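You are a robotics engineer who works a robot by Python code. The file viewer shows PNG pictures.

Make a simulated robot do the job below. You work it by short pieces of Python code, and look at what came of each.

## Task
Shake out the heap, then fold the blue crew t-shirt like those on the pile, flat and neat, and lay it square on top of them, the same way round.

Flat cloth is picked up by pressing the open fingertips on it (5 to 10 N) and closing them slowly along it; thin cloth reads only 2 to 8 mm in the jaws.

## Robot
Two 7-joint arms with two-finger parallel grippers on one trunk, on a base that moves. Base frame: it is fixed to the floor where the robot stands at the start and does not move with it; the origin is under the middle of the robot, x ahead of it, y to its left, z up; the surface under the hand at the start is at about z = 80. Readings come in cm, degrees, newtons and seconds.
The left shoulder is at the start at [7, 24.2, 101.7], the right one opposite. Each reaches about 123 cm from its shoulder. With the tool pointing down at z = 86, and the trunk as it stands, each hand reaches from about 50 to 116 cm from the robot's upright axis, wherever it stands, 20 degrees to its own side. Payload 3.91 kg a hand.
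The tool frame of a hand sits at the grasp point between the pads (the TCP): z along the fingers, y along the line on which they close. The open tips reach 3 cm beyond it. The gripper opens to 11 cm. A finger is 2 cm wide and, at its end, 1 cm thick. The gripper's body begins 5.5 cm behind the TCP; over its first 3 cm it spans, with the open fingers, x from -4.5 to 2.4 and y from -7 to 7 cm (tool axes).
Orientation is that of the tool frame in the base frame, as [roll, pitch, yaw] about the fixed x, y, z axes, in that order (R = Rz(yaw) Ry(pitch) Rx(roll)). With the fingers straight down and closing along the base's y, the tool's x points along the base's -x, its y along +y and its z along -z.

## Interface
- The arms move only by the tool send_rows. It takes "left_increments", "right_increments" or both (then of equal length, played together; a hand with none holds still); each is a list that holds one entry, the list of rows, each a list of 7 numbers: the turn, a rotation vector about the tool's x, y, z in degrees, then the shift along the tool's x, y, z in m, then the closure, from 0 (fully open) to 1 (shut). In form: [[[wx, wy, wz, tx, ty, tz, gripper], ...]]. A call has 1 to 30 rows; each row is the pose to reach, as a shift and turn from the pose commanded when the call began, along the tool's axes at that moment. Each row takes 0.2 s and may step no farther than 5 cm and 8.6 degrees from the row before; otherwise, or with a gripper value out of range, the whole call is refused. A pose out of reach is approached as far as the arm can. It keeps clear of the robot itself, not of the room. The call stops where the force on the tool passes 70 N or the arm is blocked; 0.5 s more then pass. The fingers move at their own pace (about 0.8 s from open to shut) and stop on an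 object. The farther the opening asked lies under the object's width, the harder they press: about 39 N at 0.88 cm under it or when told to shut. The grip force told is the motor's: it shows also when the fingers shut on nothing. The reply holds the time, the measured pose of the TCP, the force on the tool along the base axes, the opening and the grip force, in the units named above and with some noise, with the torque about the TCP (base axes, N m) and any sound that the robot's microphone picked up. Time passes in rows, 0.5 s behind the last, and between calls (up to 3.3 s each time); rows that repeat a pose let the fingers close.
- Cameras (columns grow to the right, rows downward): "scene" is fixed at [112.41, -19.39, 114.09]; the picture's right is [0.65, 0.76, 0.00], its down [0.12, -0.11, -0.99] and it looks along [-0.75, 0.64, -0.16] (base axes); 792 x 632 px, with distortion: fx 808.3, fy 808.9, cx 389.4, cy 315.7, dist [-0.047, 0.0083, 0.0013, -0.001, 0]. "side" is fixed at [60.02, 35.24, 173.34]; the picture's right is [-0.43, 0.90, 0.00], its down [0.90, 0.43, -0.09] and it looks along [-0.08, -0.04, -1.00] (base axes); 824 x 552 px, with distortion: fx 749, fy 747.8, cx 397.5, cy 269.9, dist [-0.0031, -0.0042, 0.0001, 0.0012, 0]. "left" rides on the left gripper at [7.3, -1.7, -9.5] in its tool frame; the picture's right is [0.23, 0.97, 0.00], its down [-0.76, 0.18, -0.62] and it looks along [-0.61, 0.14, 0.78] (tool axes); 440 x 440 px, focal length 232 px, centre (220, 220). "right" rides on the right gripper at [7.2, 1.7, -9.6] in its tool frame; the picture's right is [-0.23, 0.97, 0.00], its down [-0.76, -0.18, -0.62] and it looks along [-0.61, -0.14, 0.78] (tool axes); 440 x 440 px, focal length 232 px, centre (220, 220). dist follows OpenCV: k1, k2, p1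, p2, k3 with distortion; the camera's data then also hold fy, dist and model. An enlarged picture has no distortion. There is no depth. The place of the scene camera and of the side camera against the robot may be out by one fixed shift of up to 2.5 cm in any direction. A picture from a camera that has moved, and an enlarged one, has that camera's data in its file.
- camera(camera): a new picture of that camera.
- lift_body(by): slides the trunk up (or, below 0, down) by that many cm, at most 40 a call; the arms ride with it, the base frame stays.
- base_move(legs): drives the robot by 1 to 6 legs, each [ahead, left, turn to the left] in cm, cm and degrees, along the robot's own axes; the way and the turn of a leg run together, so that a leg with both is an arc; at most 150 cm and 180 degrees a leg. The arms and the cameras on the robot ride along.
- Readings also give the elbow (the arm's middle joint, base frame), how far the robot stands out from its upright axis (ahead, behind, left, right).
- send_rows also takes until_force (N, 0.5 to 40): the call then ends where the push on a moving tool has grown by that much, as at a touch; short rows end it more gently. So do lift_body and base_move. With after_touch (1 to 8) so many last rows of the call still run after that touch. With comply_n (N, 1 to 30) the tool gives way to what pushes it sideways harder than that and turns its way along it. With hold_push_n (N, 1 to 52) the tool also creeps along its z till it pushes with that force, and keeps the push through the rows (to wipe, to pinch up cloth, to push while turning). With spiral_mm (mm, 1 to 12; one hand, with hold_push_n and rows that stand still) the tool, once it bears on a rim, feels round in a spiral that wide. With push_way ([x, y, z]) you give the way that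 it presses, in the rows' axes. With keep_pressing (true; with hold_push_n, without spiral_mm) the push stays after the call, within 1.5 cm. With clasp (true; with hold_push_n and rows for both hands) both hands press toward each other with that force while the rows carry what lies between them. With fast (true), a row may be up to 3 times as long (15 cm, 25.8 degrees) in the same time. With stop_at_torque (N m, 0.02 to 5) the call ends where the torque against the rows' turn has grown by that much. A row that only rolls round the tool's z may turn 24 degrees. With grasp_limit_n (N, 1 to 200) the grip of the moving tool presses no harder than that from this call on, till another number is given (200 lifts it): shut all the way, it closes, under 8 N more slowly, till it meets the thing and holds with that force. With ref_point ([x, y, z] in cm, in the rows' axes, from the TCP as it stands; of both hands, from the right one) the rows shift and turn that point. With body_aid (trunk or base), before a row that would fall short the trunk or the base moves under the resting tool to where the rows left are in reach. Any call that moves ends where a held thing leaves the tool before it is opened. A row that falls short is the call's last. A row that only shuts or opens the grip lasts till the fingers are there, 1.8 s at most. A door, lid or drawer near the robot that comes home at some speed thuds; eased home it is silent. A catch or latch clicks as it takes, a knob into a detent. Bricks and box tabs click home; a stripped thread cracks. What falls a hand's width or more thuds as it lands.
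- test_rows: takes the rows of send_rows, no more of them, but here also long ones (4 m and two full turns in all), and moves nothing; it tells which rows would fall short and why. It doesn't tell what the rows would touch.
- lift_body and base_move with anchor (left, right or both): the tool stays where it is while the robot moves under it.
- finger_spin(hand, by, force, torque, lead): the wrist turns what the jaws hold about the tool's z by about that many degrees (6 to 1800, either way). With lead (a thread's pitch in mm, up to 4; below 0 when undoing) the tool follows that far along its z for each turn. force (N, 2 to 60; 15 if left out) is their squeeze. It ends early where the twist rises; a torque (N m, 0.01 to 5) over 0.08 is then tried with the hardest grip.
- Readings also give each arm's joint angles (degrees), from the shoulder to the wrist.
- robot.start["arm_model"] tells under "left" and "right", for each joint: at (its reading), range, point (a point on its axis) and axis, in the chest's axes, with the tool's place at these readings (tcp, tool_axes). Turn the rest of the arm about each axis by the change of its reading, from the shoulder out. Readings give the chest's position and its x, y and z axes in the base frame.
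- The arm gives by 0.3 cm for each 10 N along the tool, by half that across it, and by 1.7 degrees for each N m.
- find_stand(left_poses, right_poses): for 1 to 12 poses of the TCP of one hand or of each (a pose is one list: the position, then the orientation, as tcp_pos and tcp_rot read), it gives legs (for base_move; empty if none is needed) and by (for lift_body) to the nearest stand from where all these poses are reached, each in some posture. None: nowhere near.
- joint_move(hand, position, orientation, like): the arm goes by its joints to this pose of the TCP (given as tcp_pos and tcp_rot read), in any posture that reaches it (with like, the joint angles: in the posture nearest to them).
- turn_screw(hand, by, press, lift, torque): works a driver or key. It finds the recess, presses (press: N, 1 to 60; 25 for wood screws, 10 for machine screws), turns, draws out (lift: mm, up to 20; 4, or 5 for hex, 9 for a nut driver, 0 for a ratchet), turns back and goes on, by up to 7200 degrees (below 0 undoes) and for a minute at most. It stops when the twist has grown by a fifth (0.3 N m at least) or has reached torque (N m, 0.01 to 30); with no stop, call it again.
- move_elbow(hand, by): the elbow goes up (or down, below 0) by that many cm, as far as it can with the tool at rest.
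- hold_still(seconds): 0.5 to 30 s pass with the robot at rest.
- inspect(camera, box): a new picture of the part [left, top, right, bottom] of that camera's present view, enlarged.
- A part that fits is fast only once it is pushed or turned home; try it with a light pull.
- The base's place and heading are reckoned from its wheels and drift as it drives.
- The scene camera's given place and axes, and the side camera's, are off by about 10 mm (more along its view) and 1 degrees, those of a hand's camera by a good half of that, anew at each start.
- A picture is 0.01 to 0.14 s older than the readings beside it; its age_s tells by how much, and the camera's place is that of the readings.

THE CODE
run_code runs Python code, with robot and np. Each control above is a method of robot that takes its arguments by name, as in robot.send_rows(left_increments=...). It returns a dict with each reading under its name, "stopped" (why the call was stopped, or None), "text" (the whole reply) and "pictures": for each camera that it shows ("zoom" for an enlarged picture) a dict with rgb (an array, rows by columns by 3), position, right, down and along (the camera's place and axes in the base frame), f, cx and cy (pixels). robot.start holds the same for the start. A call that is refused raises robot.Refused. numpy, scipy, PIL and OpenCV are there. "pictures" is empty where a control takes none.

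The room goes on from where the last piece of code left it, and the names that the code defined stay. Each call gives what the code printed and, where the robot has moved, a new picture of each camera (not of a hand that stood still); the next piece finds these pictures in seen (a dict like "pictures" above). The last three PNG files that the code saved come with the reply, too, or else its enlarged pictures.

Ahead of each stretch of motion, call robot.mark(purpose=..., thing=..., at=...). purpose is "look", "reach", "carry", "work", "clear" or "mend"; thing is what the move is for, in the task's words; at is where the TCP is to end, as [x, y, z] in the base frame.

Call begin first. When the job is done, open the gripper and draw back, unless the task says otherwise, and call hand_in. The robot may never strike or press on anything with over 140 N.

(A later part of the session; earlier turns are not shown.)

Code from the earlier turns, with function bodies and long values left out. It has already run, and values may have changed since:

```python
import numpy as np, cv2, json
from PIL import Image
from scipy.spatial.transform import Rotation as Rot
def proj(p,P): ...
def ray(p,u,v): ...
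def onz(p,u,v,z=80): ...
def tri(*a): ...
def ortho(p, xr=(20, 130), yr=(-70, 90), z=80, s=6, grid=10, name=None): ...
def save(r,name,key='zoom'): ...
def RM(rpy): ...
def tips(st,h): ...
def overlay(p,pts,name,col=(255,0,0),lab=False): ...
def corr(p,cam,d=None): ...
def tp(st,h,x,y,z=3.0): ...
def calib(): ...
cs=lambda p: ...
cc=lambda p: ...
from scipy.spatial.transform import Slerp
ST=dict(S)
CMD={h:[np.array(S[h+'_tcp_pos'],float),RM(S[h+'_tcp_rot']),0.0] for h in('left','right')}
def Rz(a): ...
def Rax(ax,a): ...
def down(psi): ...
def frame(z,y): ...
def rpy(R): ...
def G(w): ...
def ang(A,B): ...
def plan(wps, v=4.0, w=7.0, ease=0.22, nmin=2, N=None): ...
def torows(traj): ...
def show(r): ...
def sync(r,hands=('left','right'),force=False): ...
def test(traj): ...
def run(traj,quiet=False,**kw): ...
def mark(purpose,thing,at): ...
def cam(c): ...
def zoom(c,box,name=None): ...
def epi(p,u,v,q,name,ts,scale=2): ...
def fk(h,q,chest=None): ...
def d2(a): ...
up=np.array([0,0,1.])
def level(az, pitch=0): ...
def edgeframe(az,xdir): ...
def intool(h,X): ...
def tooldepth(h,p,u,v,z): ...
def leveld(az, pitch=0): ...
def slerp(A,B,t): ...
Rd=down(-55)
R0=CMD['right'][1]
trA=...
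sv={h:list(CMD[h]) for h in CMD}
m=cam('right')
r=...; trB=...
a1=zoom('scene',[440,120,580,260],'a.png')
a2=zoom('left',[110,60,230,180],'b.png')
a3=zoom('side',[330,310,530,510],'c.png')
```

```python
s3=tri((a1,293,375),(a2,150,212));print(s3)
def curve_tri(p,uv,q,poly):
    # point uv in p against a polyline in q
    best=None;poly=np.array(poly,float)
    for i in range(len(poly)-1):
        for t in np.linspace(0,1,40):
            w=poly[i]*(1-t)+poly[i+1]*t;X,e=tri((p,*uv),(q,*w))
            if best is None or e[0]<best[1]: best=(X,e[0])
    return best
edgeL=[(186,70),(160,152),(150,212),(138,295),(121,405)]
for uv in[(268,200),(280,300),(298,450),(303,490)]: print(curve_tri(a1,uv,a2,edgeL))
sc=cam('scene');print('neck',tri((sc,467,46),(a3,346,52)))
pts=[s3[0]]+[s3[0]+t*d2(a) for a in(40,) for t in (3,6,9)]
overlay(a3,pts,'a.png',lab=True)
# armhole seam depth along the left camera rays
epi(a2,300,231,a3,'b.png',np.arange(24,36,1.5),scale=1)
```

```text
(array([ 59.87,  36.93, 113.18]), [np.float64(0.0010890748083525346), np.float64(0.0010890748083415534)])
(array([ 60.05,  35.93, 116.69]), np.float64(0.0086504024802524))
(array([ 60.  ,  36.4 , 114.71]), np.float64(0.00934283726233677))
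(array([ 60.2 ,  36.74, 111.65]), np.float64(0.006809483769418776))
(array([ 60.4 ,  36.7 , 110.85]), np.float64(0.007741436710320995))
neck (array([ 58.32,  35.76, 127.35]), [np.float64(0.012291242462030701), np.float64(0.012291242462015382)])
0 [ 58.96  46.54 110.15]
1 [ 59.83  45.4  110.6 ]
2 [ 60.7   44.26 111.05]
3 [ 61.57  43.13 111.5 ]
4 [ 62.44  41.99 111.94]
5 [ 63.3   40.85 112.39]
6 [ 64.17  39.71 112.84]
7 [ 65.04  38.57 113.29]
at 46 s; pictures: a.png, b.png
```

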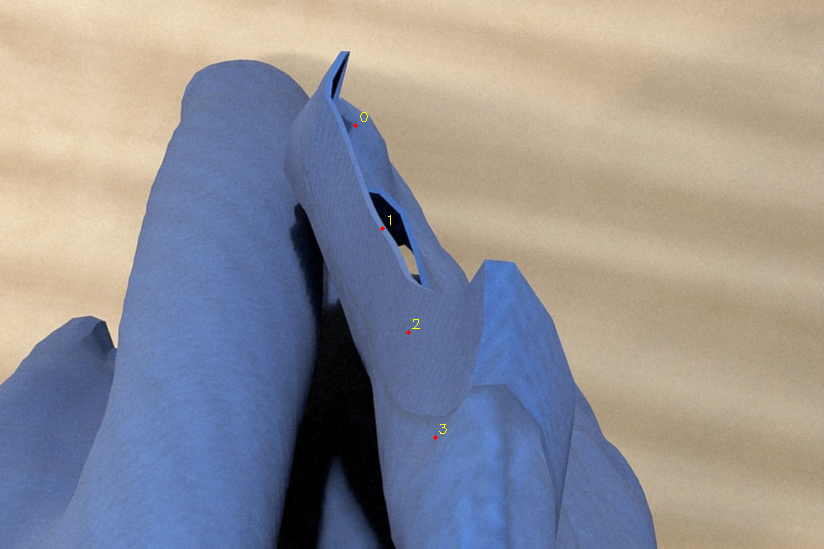

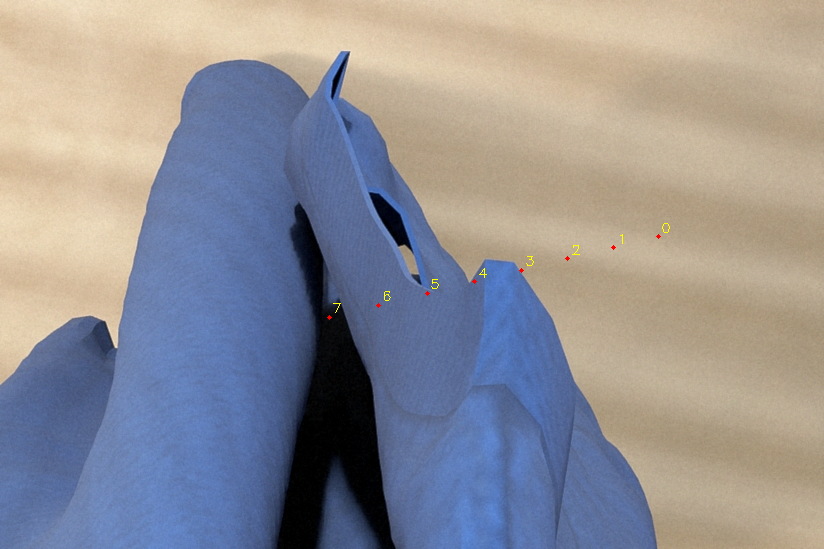

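```python
SH2=s3[0];seam2=np.array([0.05,0.1,-1.0])
for az in(40,30):
    Rl=edgeframe(az,seam2)
    tr=plan({'left':[([51,45,112.5],slerp(CMD['left'][1],Rl,0.5),G(5)),(SH2+[0,0,0.8]-9*Rl[:,2],Rl,G(4)),(SH2+[0,0,0.8],Rl,G(4))]},v=3,w=6.5)
    test(tr)
```

```text
22 rows: left hand would fall short: row 10, 11, 12, 13, 14, 15, 16, 17, 18, 19, 20, 21, 22 (row 10: joint 4 at its end (1 is at the shoulder); short by 2.3 cm and 7.0 degrees; another posture of the arm reaches the last pose; with body_aid the robot looks for a place from which the rows are in reach)
20 rows: left hand would fall short: row 9, 10, 11, 12, 13, 14, 15, 16, 17, 18, 19, 20 (row 9: joint 4 at its end (1 is at the shoulder); short by 1.5 cm and 4.0 degrees; another posture of the arm reaches the last pose; with body_aid the robot looks for a place from which the rows are in reach)
at 46 s; pictures: scene, side
```

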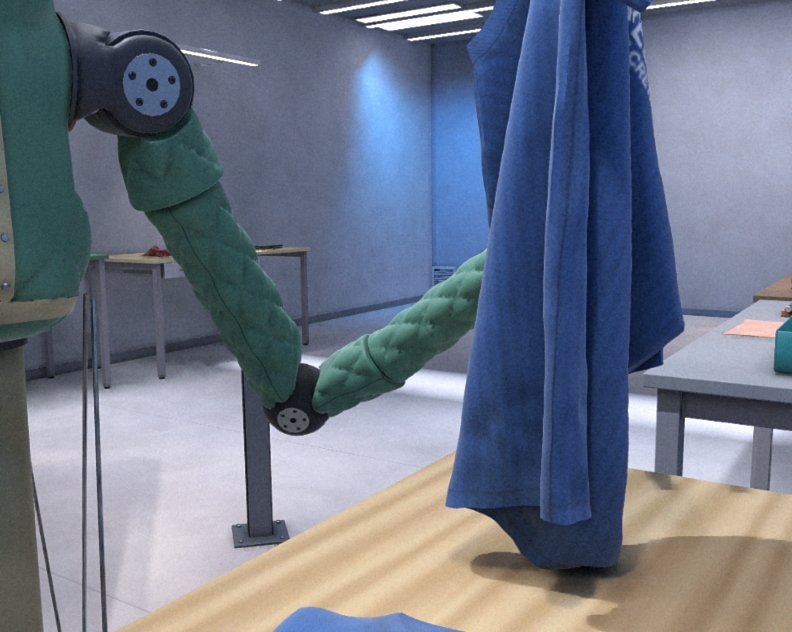

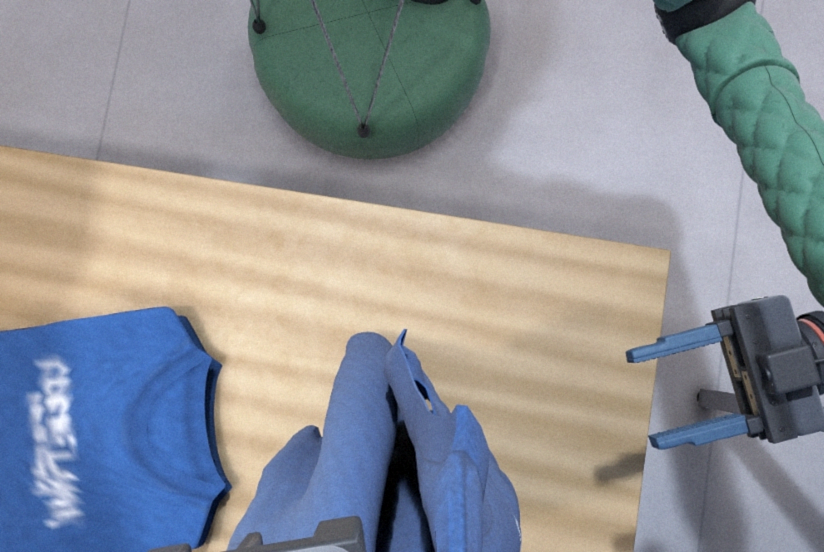

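```python
pR=np.array([72,38,151.5]);Rr=down(-110)
pred=pR+Rz(-55)@(SH2-CMD['right'][0]);print(pred)
Rl=edgeframe(-8,[0.08,0,-1])
tr=plan({'right':[(pR,Rr,1)],'left':[(pred-13*Rl[:,2],Rl,G(4))]},v=2.5,w=5)
t=test(tr)
if 'every row' in t['text']:
    r=run(tr)
    a1=zoom('scene',[440,0,740,300],'a.png')
    a2=zoom('left',[110,40,330,260],'b.png')
    a3=zoom('side',[380,330,680,552],'c.png')
```

```text
[ 65.89  44.86 114.68]
15 rows: every row is in reach
t 50.1 stopped: None
  left [53.07, 46.61, 113.75] [8.4, 85.5, 0.2] F [0.0, 0.1, -0.1] w 4.13 gf 0.1 q [-7.7, 7.6, 38.4, 143.4, 59.0, -53.4, -26.1] el [2.7, 33.7, 76.4]
  right [71.76, 37.81, 151.83] [180.0, -0.1, 69.8] F [-0.2, 0.3, -1.5] w 0.26 gf 39.4 q [133.5, -17.2, -110.3, 48.8, -38.0, 95.3, -9.0] el [44.6, -5.0, 163.6]
at 51 s; pictures: scene, right, left, side, a.png, b.png, c.png
```

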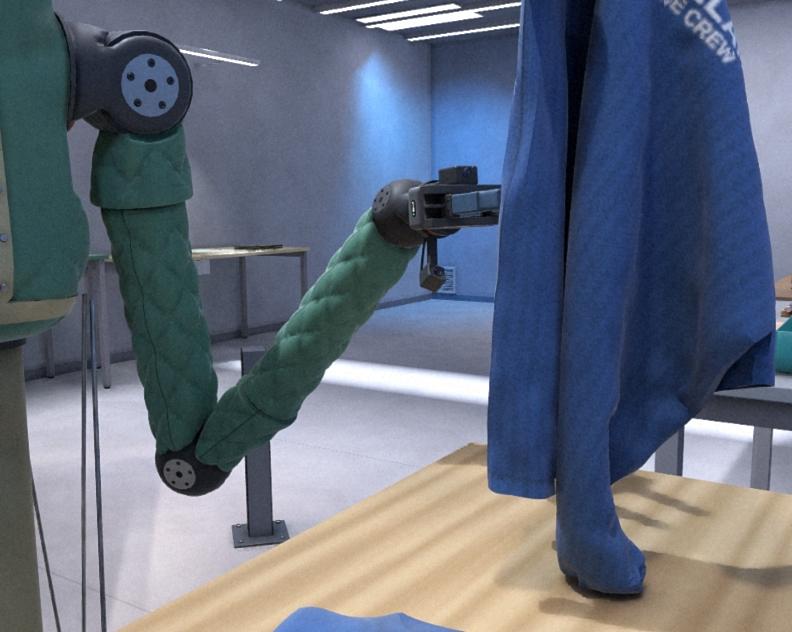

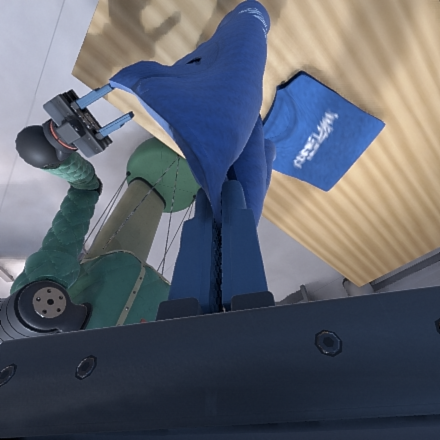

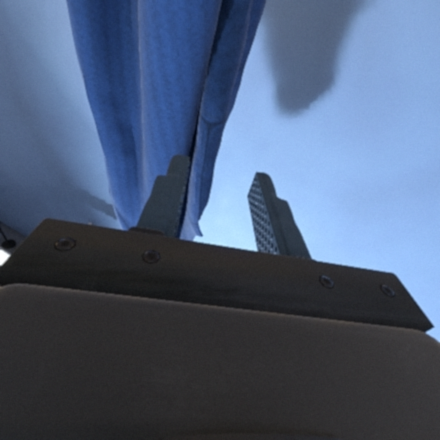

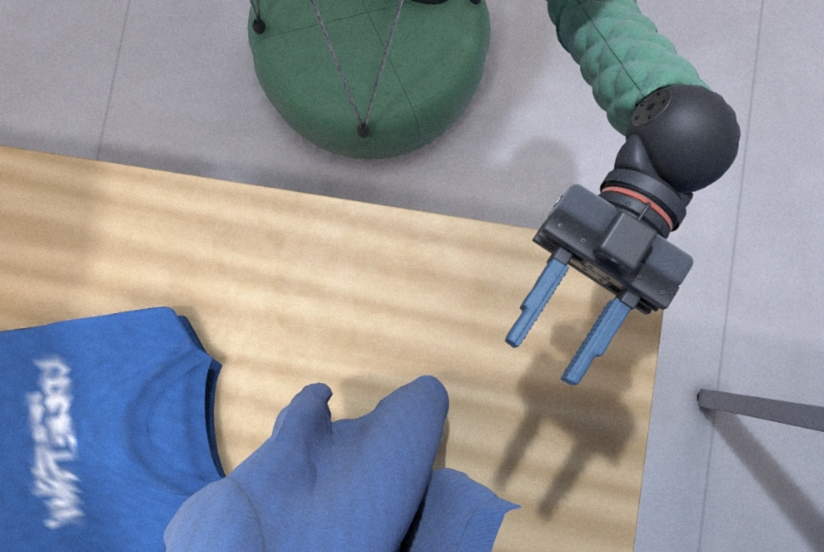

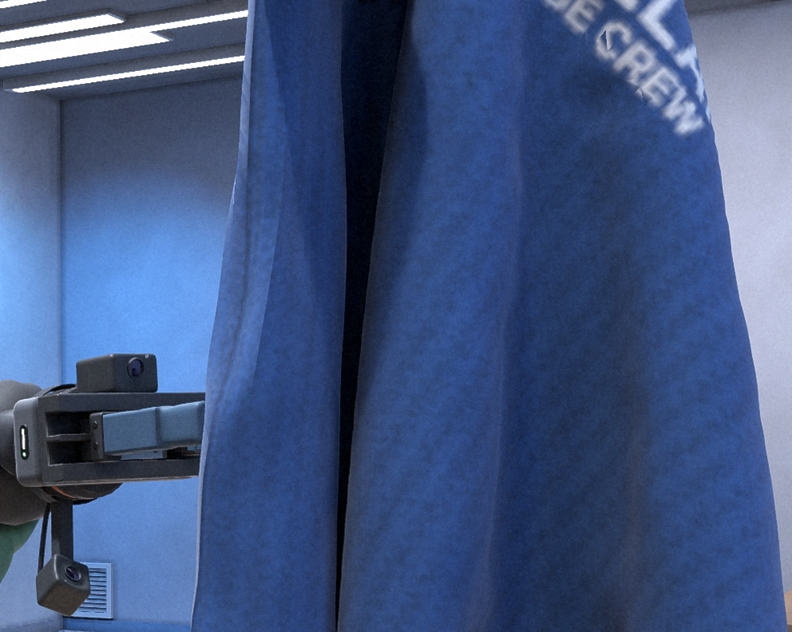

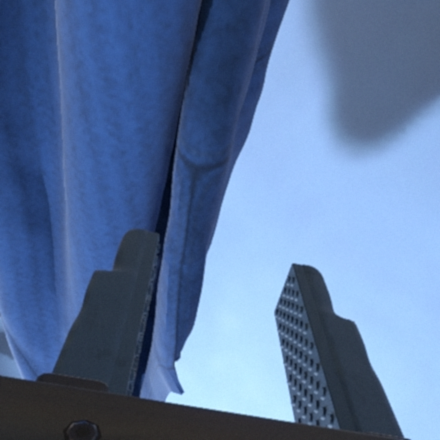

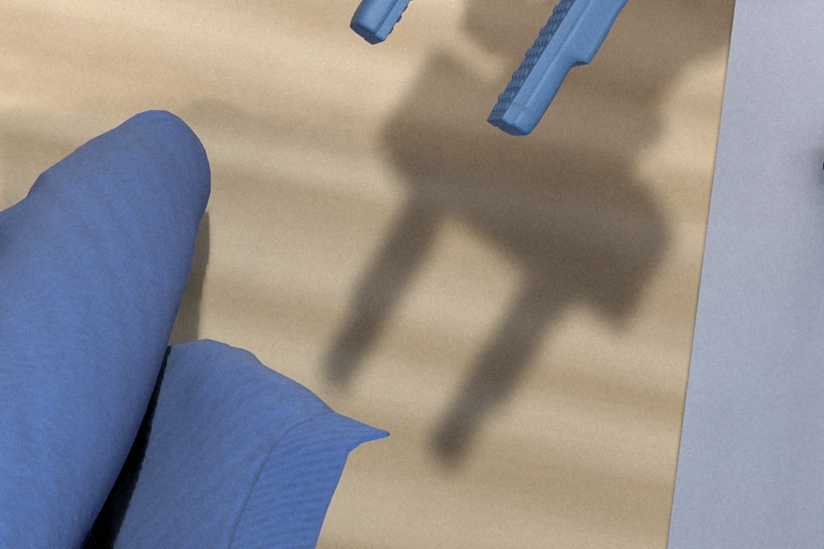

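```python
a2=zoom('left',[160,70,260,170],'a.png')
d=ray(a2,206,235)
epi(a2,206,235,a3,'b.png',np.arange(20,28,1.0),scale=1)
epi(a2,206,235,a1,'c.png',np.arange(20,28,1.0),scale=1)
```

```text
0 [ 61.71  43.95 113.09]
1 [ 62.64  43.83 113.45]
2 [ 63.56  43.71 113.81]
3 [ 64.49  43.59 114.17]
4 [ 65.41  43.47 114.53]
5 [ 66.34  43.35 114.89]
6 [ 67.26  43.23 115.25]
7 [ 68.19  43.11 115.61]
0 [ 61.71  43.95 113.09]
1 [ 62.64  43.83 113.45]
2 [ 63.56  43.71 113.81]
3 [ 64.49  43.59 114.17]
4 [ 65.41  43.47 114.53]
5 [ 66.34  43.35 114.89]
6 [ 67.26  43.23 115.25]
7 [ 68.19  43.11 115.61]
at 51 s; pictures: a.png, b.png, c.png
```

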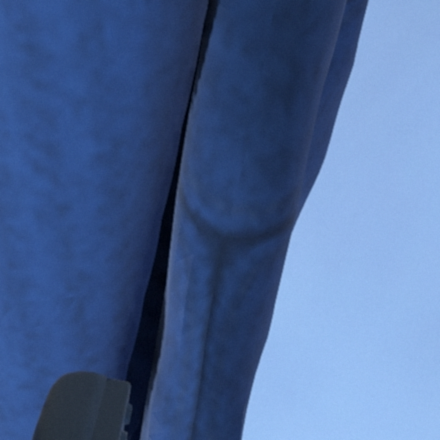

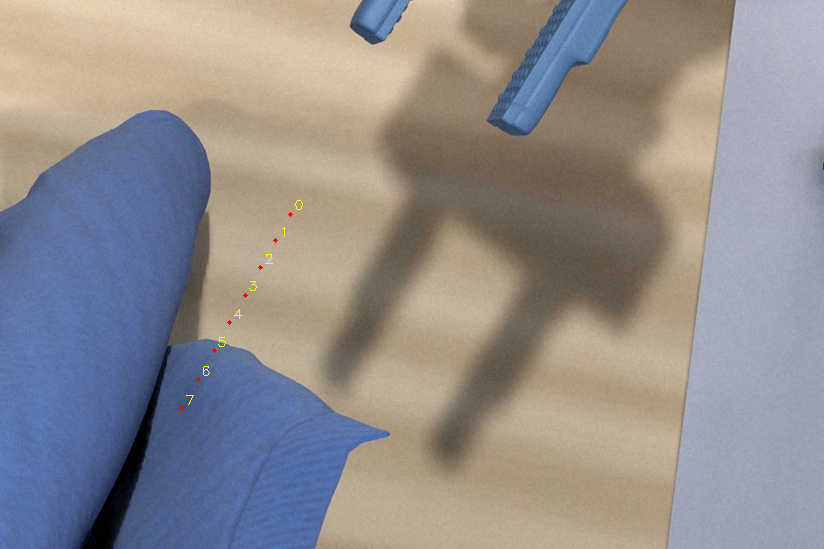

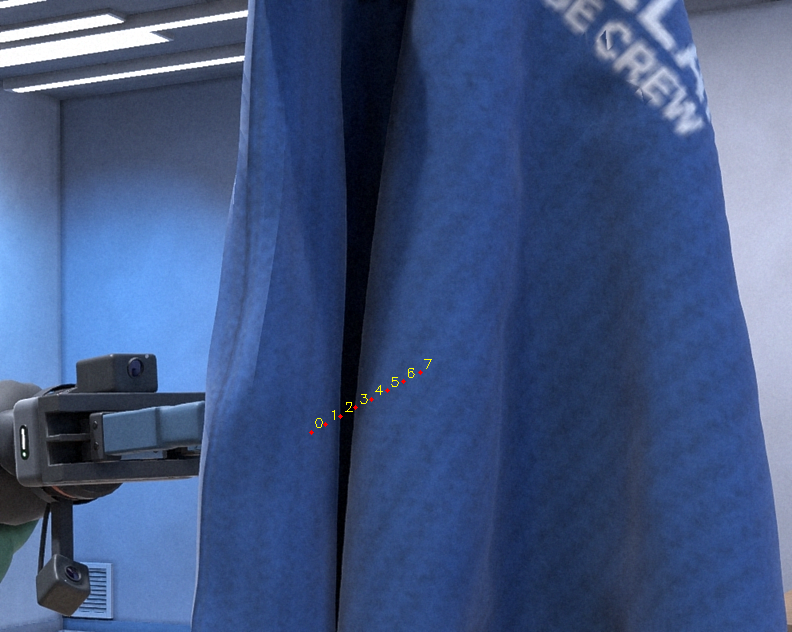

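```python
SH2=a2['position']+24.75*ray(a2,223,240);print(SH2)
p,R,g=CMD['left'];s=intool('left',SH2);print(s)
W=lambda x,y,z:p+R@np.array([x,y,z])
tr=plan({'left':[(W(s[0]-1,s[1]+1.7,s[2]-7.5),R,g),(W(s[0]-1,s[1]+0.55,s[2]-3.8),R,g),(W(s[0]-1,s[1]+0.45,s[2]+0.2),R,g)]},v=1.8)
r=run(tr)
a2=zoom('left',[120,80,320,280],'a.png')
a3=zoom('side',[380,330,680,552],'b.png')
```

```text
[ 66.15  43.77 114.82]
[-0.11 -1.04 13.42]
t 53.7 stopped: None
  left [66.34, 44.18, 115.9] [8.5, 85.5, 0.3] F [0.0, 0.2, -0.3] w 4.13 gf 0.0 q [6.9, 8.0, 27.1, 133.8, 45.3, -54.7, -22.9] el [16.7, 33.5, 77.2]
  right [71.73, 37.83, 151.83] [180.0, -0.1, 69.8] F [-0.1, 0.1, -1.4] w 0.26 gf 39.3 q [133.7, -17.1, -110.2, 49.2, -38.0, 95.2, -8.8] el [44.5, -5.01, 163.8]
at 54 s; pictures: scene, left, side, a.png, b.png
```

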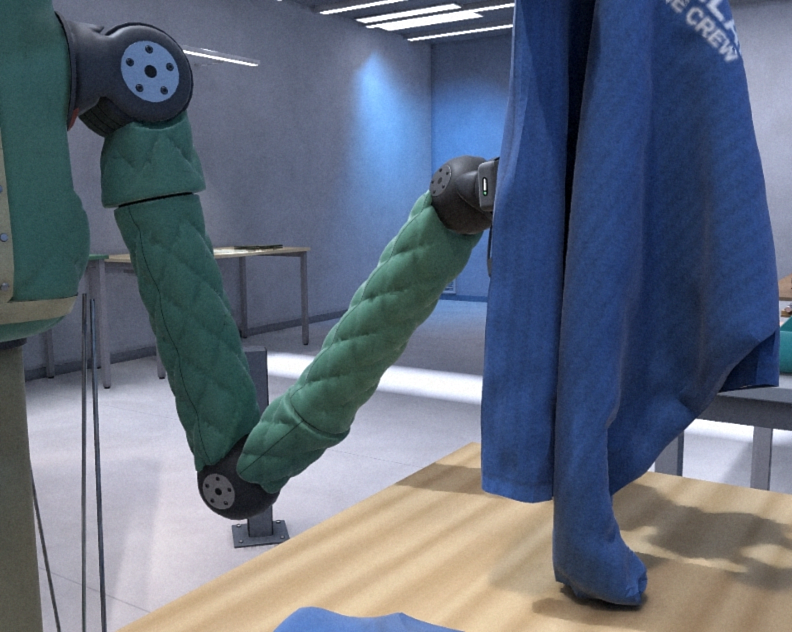

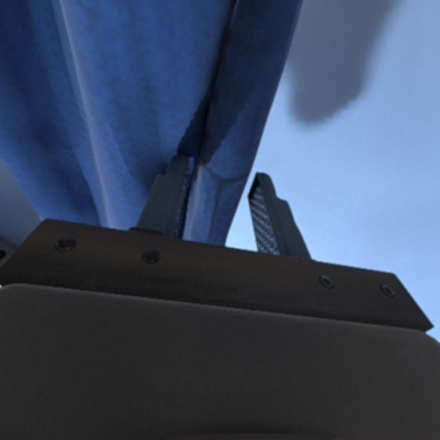

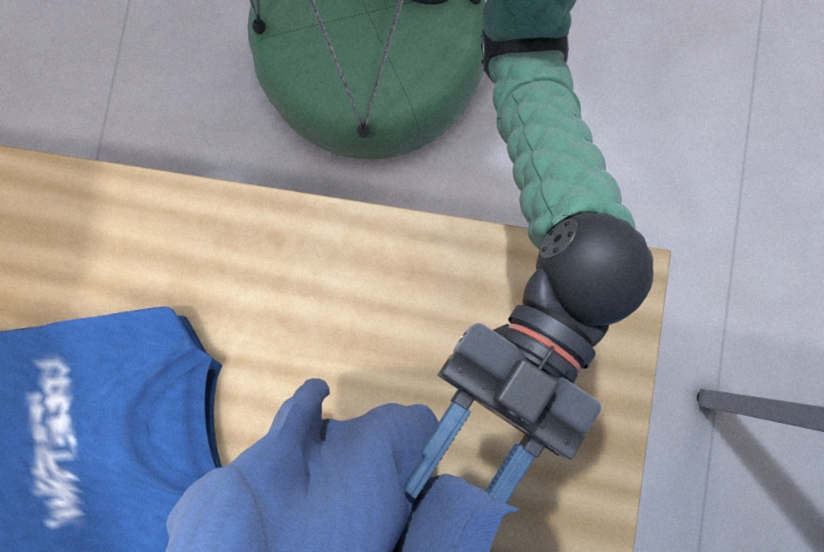

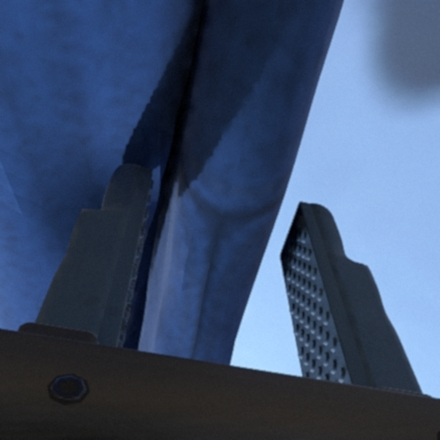

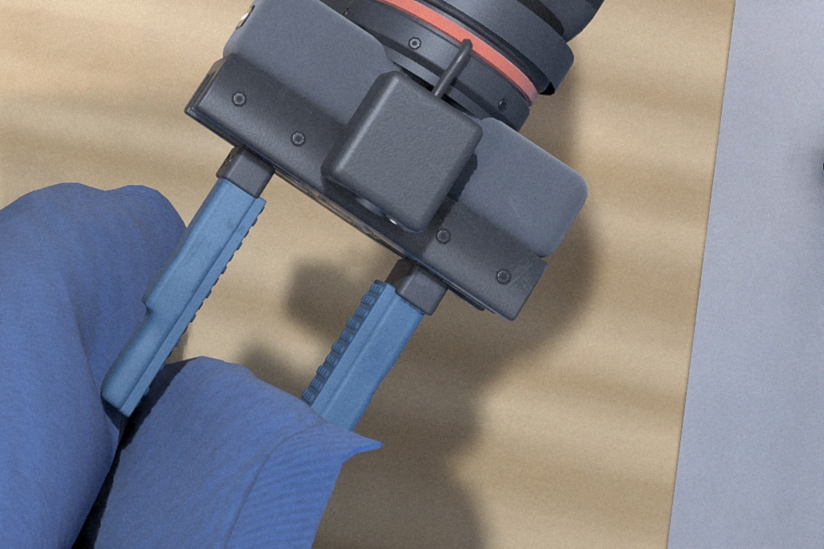

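```python
p,R,g=CMD['left']
r=run({'left':[(p+R@np.array([0,0.1,0.3]),R,G(2.5)),(p+R@np.array([0,0.2,0.4]),R,1.0),(p+R@np.array([0,0.2,0.4]),R,1.0),(p+R@np.array([0,0.2,0.4]),R,1.0)]})
a2=zoom('left',[120,80,320,280],'a.png')
a3=zoom('side',[380,330,680,552],'b.png')
```

```text
t 56.1 stopped: None
  left [66.79, 44.31, 115.93] [12.5, 85.2, 4.2] F [0.1, -0.1, 0.0] w 0.25 gf 38.3 q [7.2, 8.3, 26.8, 133.3, 45.4, -54.3, -23.3] el [16.9, 33.7, 77.2]
  right [71.76, 37.82, 151.81] [180.0, -0.1, 69.8] F [-0.2, 0.1, -1.3] w 0.26 gf 39.4 q [133.7, -17.1, -110.2, 49.2, -38.0, 95.2, -8.8] el [44.5, -5.01, 163.8]
at 57 s; pictures: scene, left, side, a.png, b.png
```

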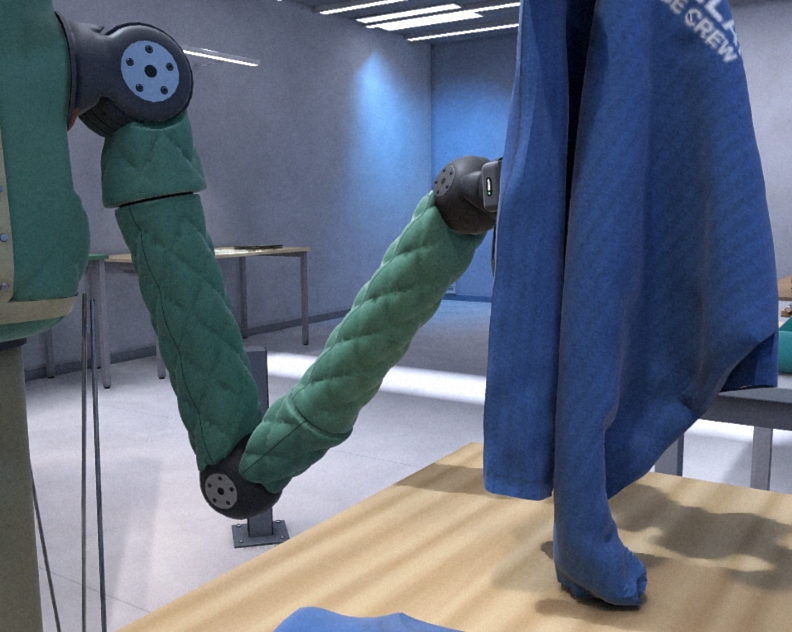

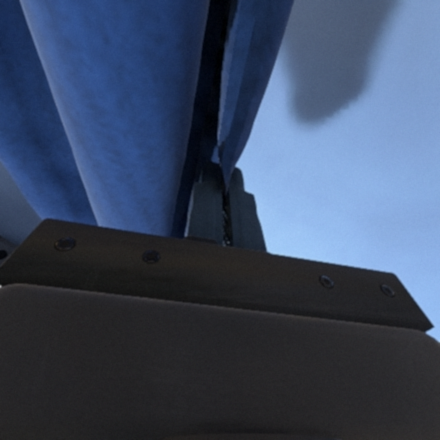

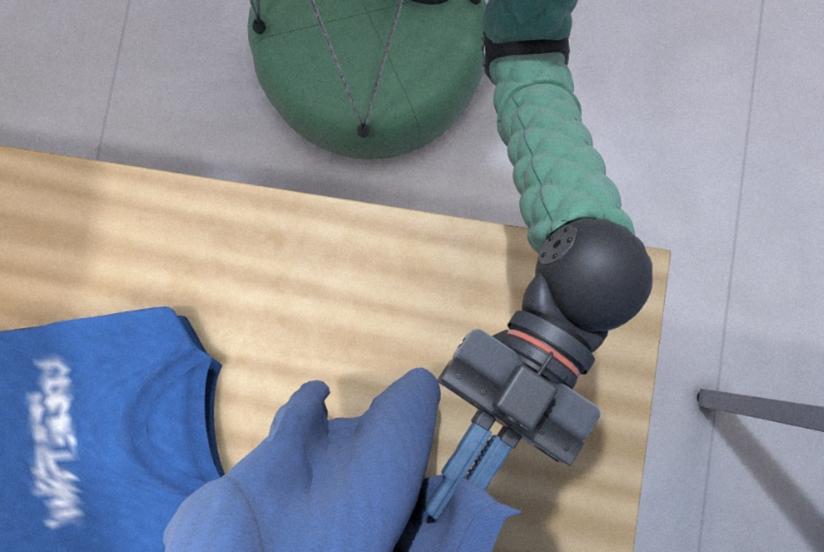

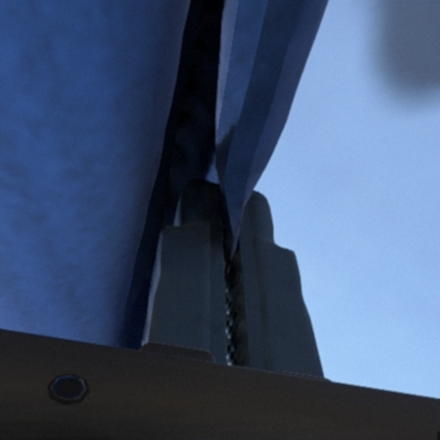

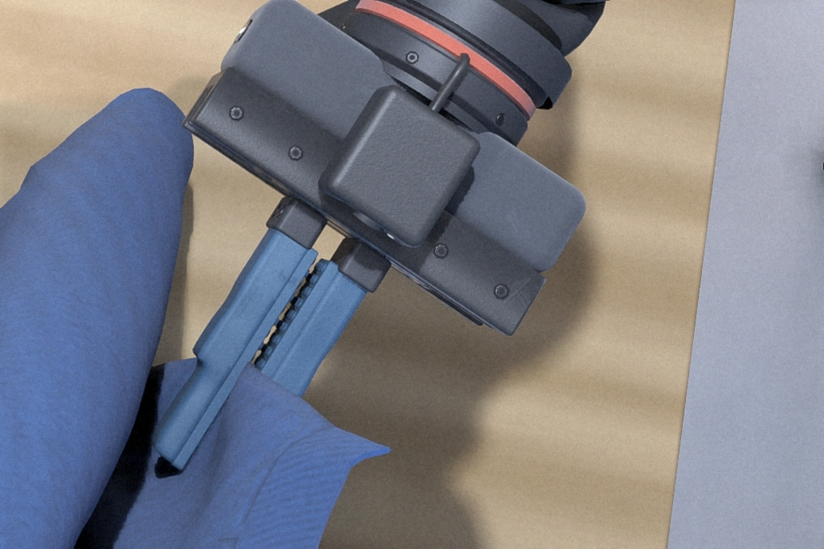

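```python
def pad(h,c=None):
    c=CMD[h] if c is None else c
    return c[0]+1.5*c[1][:,2]
def hold(mid,half,heading=0,inw=(10,15),fwd=0):
    f=d2(heading);l=d2(heading+90);out={}
    for h,s,a in(('left',1,inw[0]),('right',-1,inw[1])):
        R=Rax(l,-fwd)@Rax(f,-s*a)@down(heading-90)
        out[h]=(np.array(mid,float)+s*half*l-1.5*R[:,2],R,1)
    return out
Hh=hold([57,18,149],17.5,fwd=15)
print(Hh)
RL0=CMD['left'][1];RR0=CMD['right'][1]
trC=plan({'left':[([60,48,128],slerp(RL0,Hh['left'][1],0.45),1),([57,43,141],slerp(RL0,Hh['left'][1],0.85),1),Hh['left']],
          'right':[([66,25,151.5],slerp(RR0,Hh['right'][1],0.4),1),([60,11,151],slerp(RR0,Hh['right'][1],0.8),1),Hh['right']]},v=3.2,w=6)
print([round(float(np.linalg.norm(pad(0,a)-pad(0,b))),1) for a,b in zip(trC['left'],trC['right'])])
test(trC)
print([onz(m,u,v,0) for u,v in[(112,278),(100,300),(0,280),(150,297)]])
Image.fromarray(cv2.resize(m['rgb'][200:340,0:220],None,fx=4,fy=4,interpolation=cv2.INTER_CUBIC)).save('a.png')
```

```text
{'left': (array([ 56.62,  35.76, 150.43]), array([[ 0.04,  0.97,  0.25],
       [ 0.98,  0.  , -0.17],
       [-0.17,  0.26, -0.95]]), 1), 'right': (array([ 56.62,   0.11, 150.4 ]), array([[-0.07,  0.97,  0.25],
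       [ 0.97,  0.  ,  0.26],
       [ 0.25,  0.26, -0.93]]), 1)}
[34.7, 34.5, 34.1, 33.7, 33.3, 32.8, 32.5, 32.3, 32.1, 32.1, 32.2, 32.2, 32.2, 32.2, 32.2, 32.3, 32.6, 33.1, 33.6, 34.0, 34.4, 34.7, 34.9, 35.0]
24 rows: every row is in reach
[array([  33.  , -183.11,   -0.  ]), array([  24.41, -229.62,    0.  ]), array([ -76.11, -229.87,    0.  ]), array([  76.76, -202.56,    0.  ])]
at 58 s; pictures: scene, side, a.png
```

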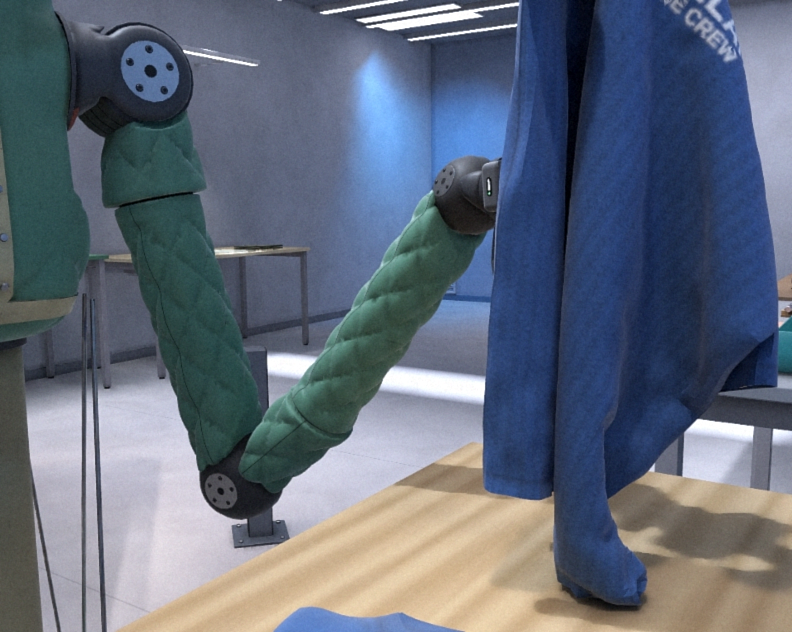

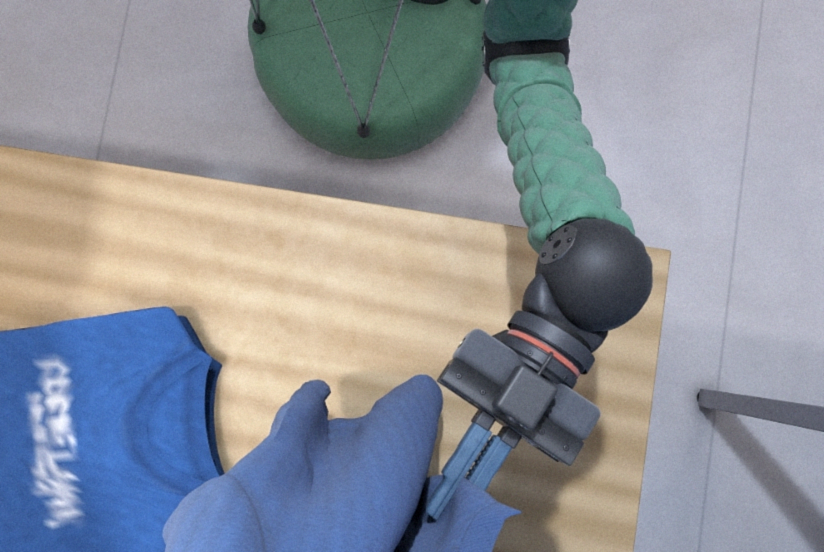

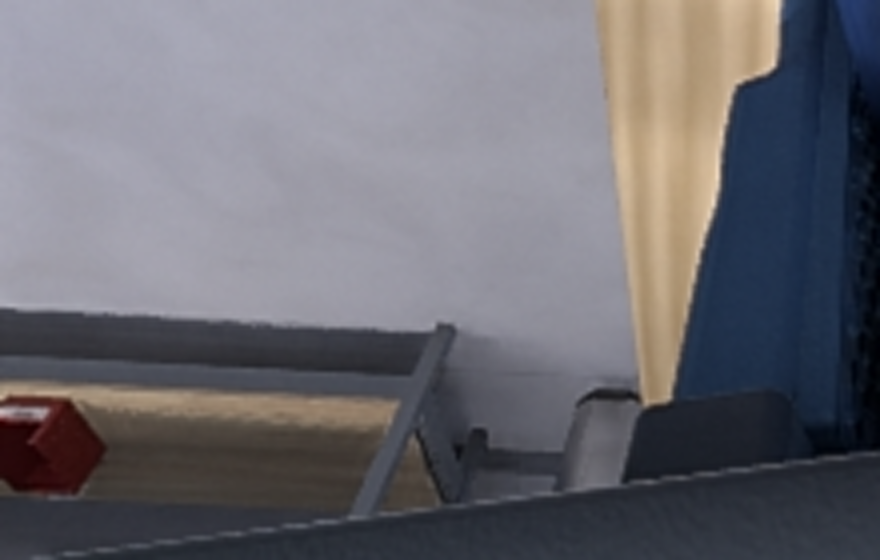

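```python
mark('work','shake out the heap (spread it by both shoulders)',[57,18,150])
r=run(trC)
```

```text
t 63.6 stopped: None
  left [56.61, 35.68, 150.44] [164.6, 9.5, 87.5] F [-0.1, -0.2, -0.8] w 0.25 gf 39.6 q [95.3, 62.7, -44.9, 117.7, 109.5, -115.4, -29.8] el [33.8, 71.1, 134.9]
  right [56.38, -0.04, 150.59] [164.4, -14.5, 93.7] F [-0.4, 0.5, -0.4] w 0.26 gf 38.8 q [147.1, 35.0, -107.6, 116.3, -52.2, 68.7, -16.9] el [33.1, -52.4, 168.0]
at 64 s; pictures: scene, right, left, side
```

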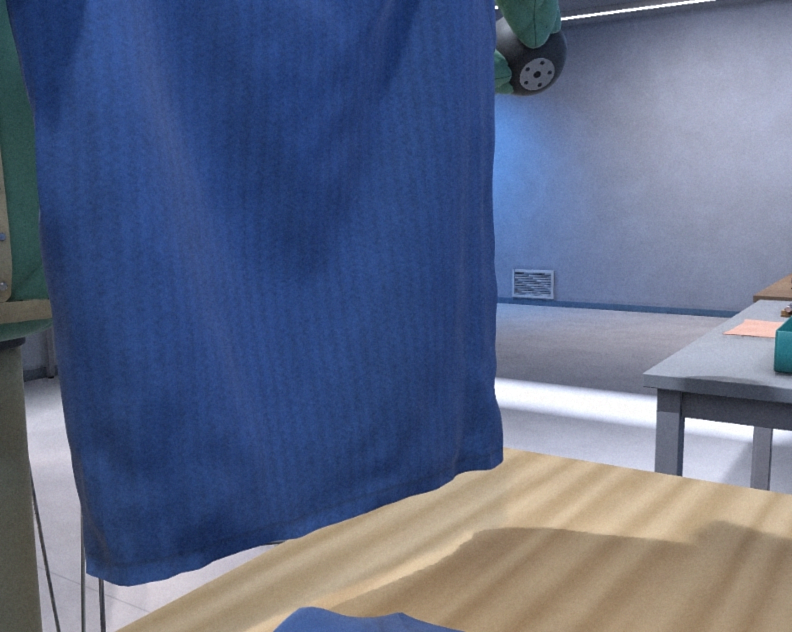

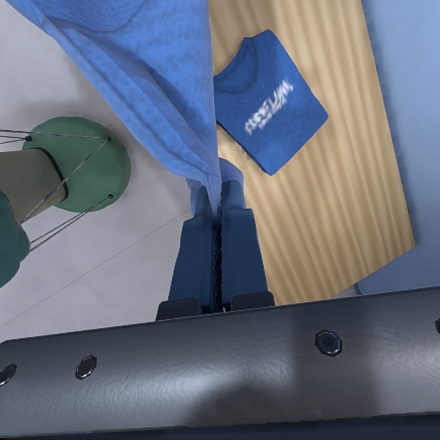

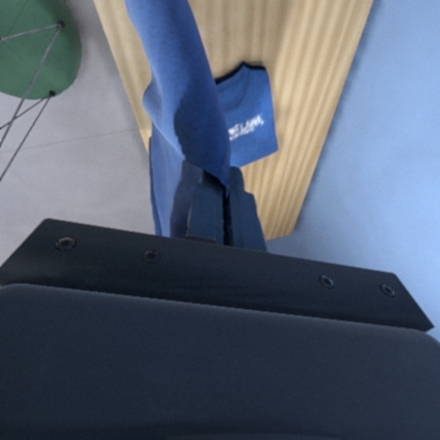

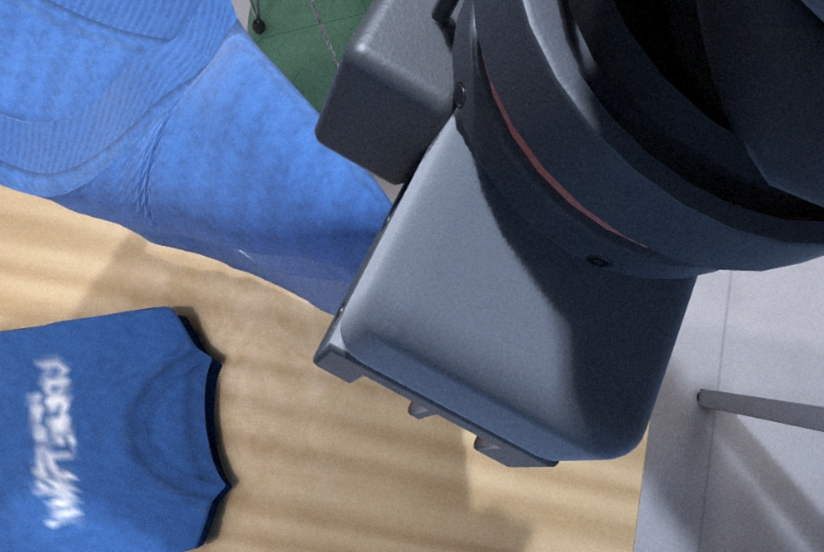

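```python
def holdtraj(L):
    hs=[hold(*a,**k) for a,k in L];return {h:[x[h] for x in hs] for h in('left','right')}
seq=[(3,2,21),(8,5,28),(-2,-0.5,18),(8,5,28),(-2,-0.5,18),(8,5,28),(-1,0,19),(1,0,21),(1,0,21),(1,0,21)]
trS=holdtraj([(([57+dx,18,149+dz],17.7),dict(fwd=f)) for dx,dz,f in seq])
t=test(trS)
if 'every row' in t['text']:
    mark('work','shake out the heap',[58,18,150])
    r=run(trS,fast=True)
    sc=cam('scene');Image.fromarray(sc['rgb']).save('a.png')
```

```text
10 rows: every row is in reach
t 69.3 stopped: None
  left [57.47, 35.84, 150.38] [158.8, 9.4, 86.5] F [-0.2, -0.1, -0.5] w 0.25 gf 38.5 q [104.0, 67.1, -56.3, 119.1, 107.2, -106.7, -34.2] el [29.7, 72.8, 137.5]
  right [57.38, -0.19, 150.55] [158.4, -14.0, 95.4] F [-0.1, 0.2, -1.0] w 0.26 gf 39.6 q [148.1, 35.2, -108.6, 117.6, -57.6, 66.0, -15.9] el [32.4, -52.5, 168.4]
at 69 s; pictures: scene, right, left, side, a.png
```

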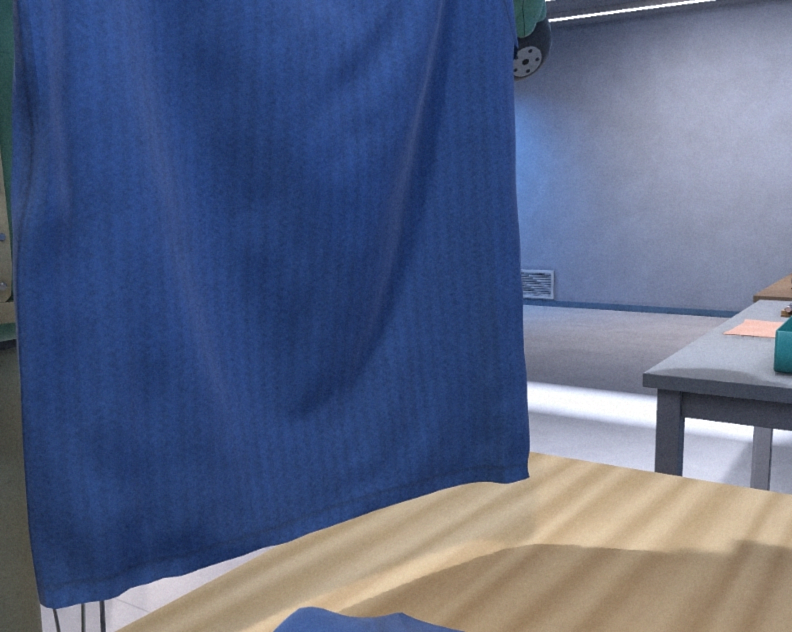

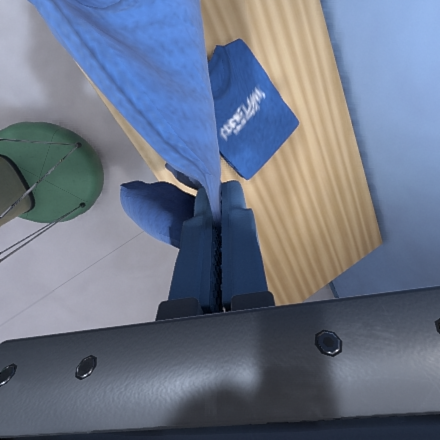

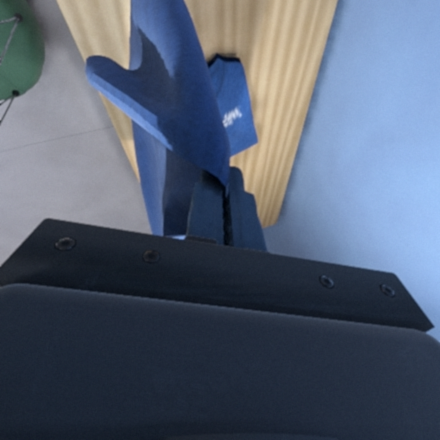

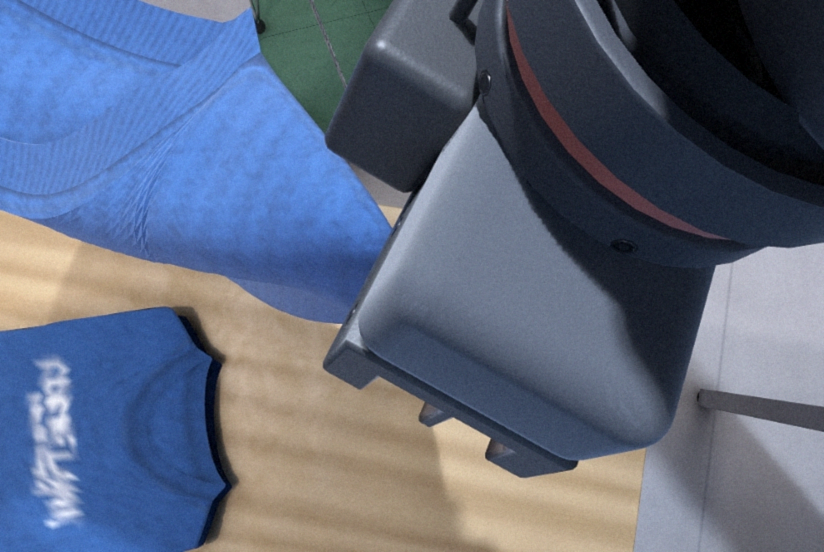

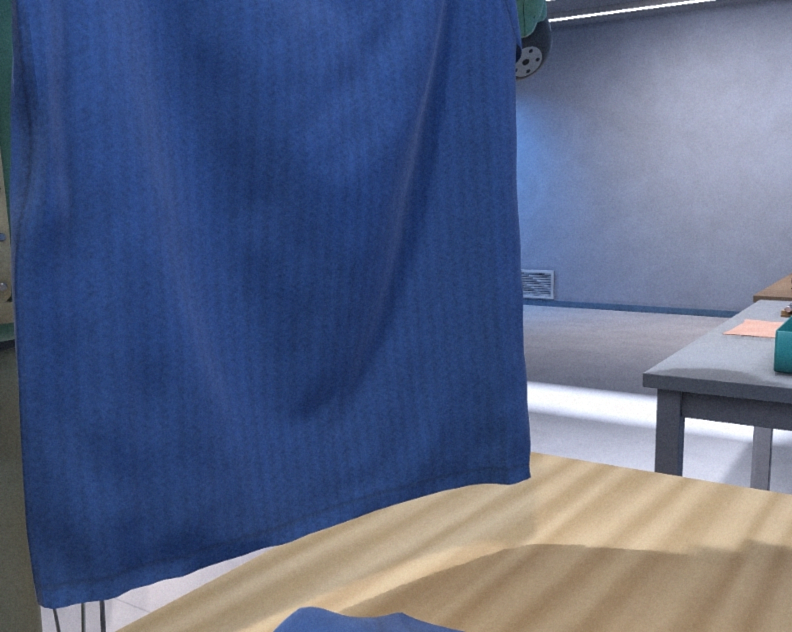

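```python
def onx(p,u,v,x): d=ray(p,u,v);return p['position']+d*(x-p['position'][0])/d[0]
for x in(57,58,60): print(x,onx(sc,40,603,x),onx(sc,530,478,x),onx(sc,280,545,x),onx(sc,15,100,x),onx(sc,515,100,x))
TH=16.9;UH=d2(TH);VH=d2(TH+90)
def T(u,v,z=80): return u*UH+v*VH+z*up
def UV(X): X=np.array(X,float);return np.array([X@UH,X@VH,X[2]])
def hp(L,**k):
    hs=[hold(*a,**kk) for a,kk in L];return plan({h:[x[h] for x in hs] for h in('left','right')},**k)
tr=hp([(([46,4,147],18),dict(fwd=25)),(([39,0,138],18),dict(fwd=22)),(([42,0,126],18),dict(fwd=15)),(([62,0,106],18),dict(fwd=5)),(([85,0,92],18),dict(fwd=0)),(([102.5,0,83],18),dict(fwd=0,inw=(0,0)))])
test(tr)
```

```text
57 [57.   -3.9  86.57] [57.   47.17 83.59] [57.   15.35 85.23] [ 57.    -3.22 119.95] [ 57.    43.89 123.27]
58 [58.   -4.17 87.06] [58.   45.97 84.13] [58.   14.72 85.75] [ 58.    -3.5  119.83] [ 58.    42.75 123.09]
60 [60.   -4.71 88.04] [60.   43.56 85.23] [60.   13.48 86.78] [ 60.    -4.07 119.59] [ 60.    40.46 122.73]
39 rows: left hand would fall short: row 10, 11, 12, 13, 14, 15, 16 (row 10: joint 4 at its end (1 is at the shoulder); short by 6.0 cm and 2.0 degrees; another posture of the arm reaches the last pose; with body_aid the robot looks for a place from which the rows are in reach)
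right hand would fall short: row 10, 11, 12, 13, 14, 15, 16 (row 10: joint 4 at its end (1 is at the shoulder); short by 6.2 cm and 2.0 degrees; another posture of the arm reaches the last pose; with body_aid the robot looks for a place from which the rows are in reach)
at 73 s; pictures: scene, side
```

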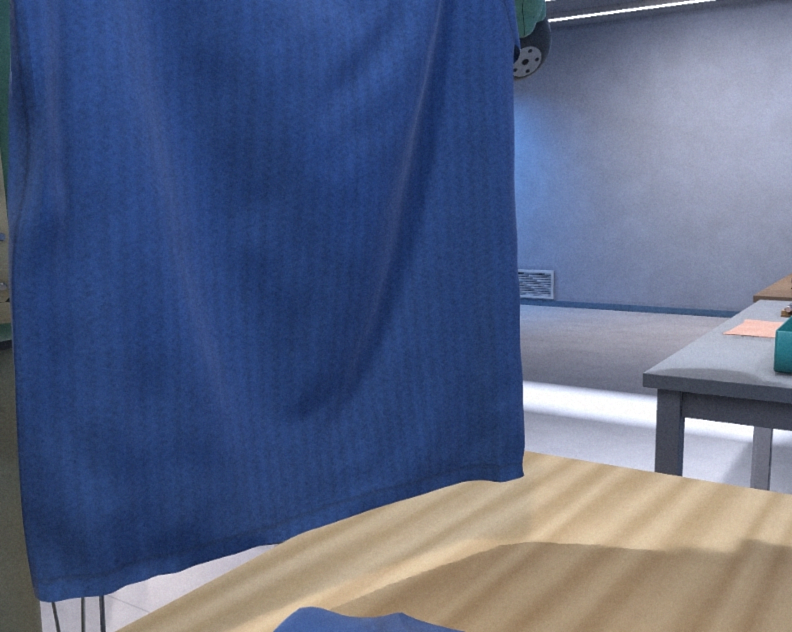

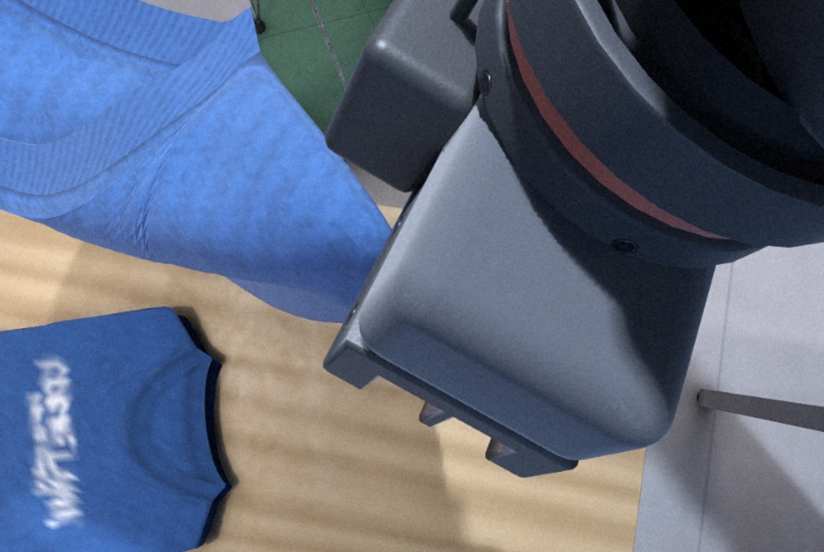

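```python
tr=hp([(([43.5,0,149.5],18.2),dict(fwd=22))],v=3)
t=test(tr)
assert 'every row' in t['text']
B=T(6,-75,0);print(B)
mark('carry','blue crew t-shirt (to the free part of the table)',T(49.5,-75,150))
r=run(tr)
x,y,hd=ST['robot x, y, heading']
dth=TH-hd;leg=Rz(-(hd+dth/2))@(B-[x,y,0]);leg/=np.sinc(np.radians(dth/2)/np.pi)
r=robot.base_move(legs=[[float(leg[0]),float(leg[1]),float(dth)]]);sync(r,force=True);show(r);print(r['robot x, y, heading'],UV([*r['robot x, y, heading'][:2],0]))
print(UV(pad('left')),UV(pad('right')))
```

```text
11 rows: every row is in reach
[ 27.54 -70.02   0.  ]
t 77.1 stopped: None
  left [42.85, 18.33, 150.78] [157.7, 9.4, 86.4] F [0.1, -0.2, -0.7] w 0.25 gf 38.4 q [114.0, 53.9, -55.2, 133.8, 118.1, -104.4, -3.3] el [37.5, 66.1, 145.5]
  right [42.71, -18.69, 150.98] [157.5, -14.0, 95.6] F [-0.2, 0.2, -0.9] w 0.26 gf 39.4 q [151.4, 61.4, -98.2, 134.0, -53.8, 81.7, -17.0] el [21.4, -70.0, 155.0]
t 82.0 stopped: None
  left [63.46, -40.64, 150.81] [157.4, 9.1, 103.3] F [-0.2, -0.4, -0.8] w 0.25 gf 38.6 q [114.1, 53.7, -55.3, 133.9, 117.9, -104.5, -3.4] el [44.5, 3.4, 145.6]
  right [74.17, -76.04, 151.05] [157.4, -14.0, 112.6] F [-0.4, 0.5, -1.0] w 0.26 gf 38.9 q [151.5, 61.4, -98.1, 134.0, -53.8, 81.7, -17.0] el [68.9, -131.4, 155.0]
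[28.19, -70.68, 17.2] [  6.43 -75.82   0.  ]
[ 49.47 -57.59 149.44] [ 49.4  -93.93 149.71]
at 82 s; pictures: scene, right, left, side
```

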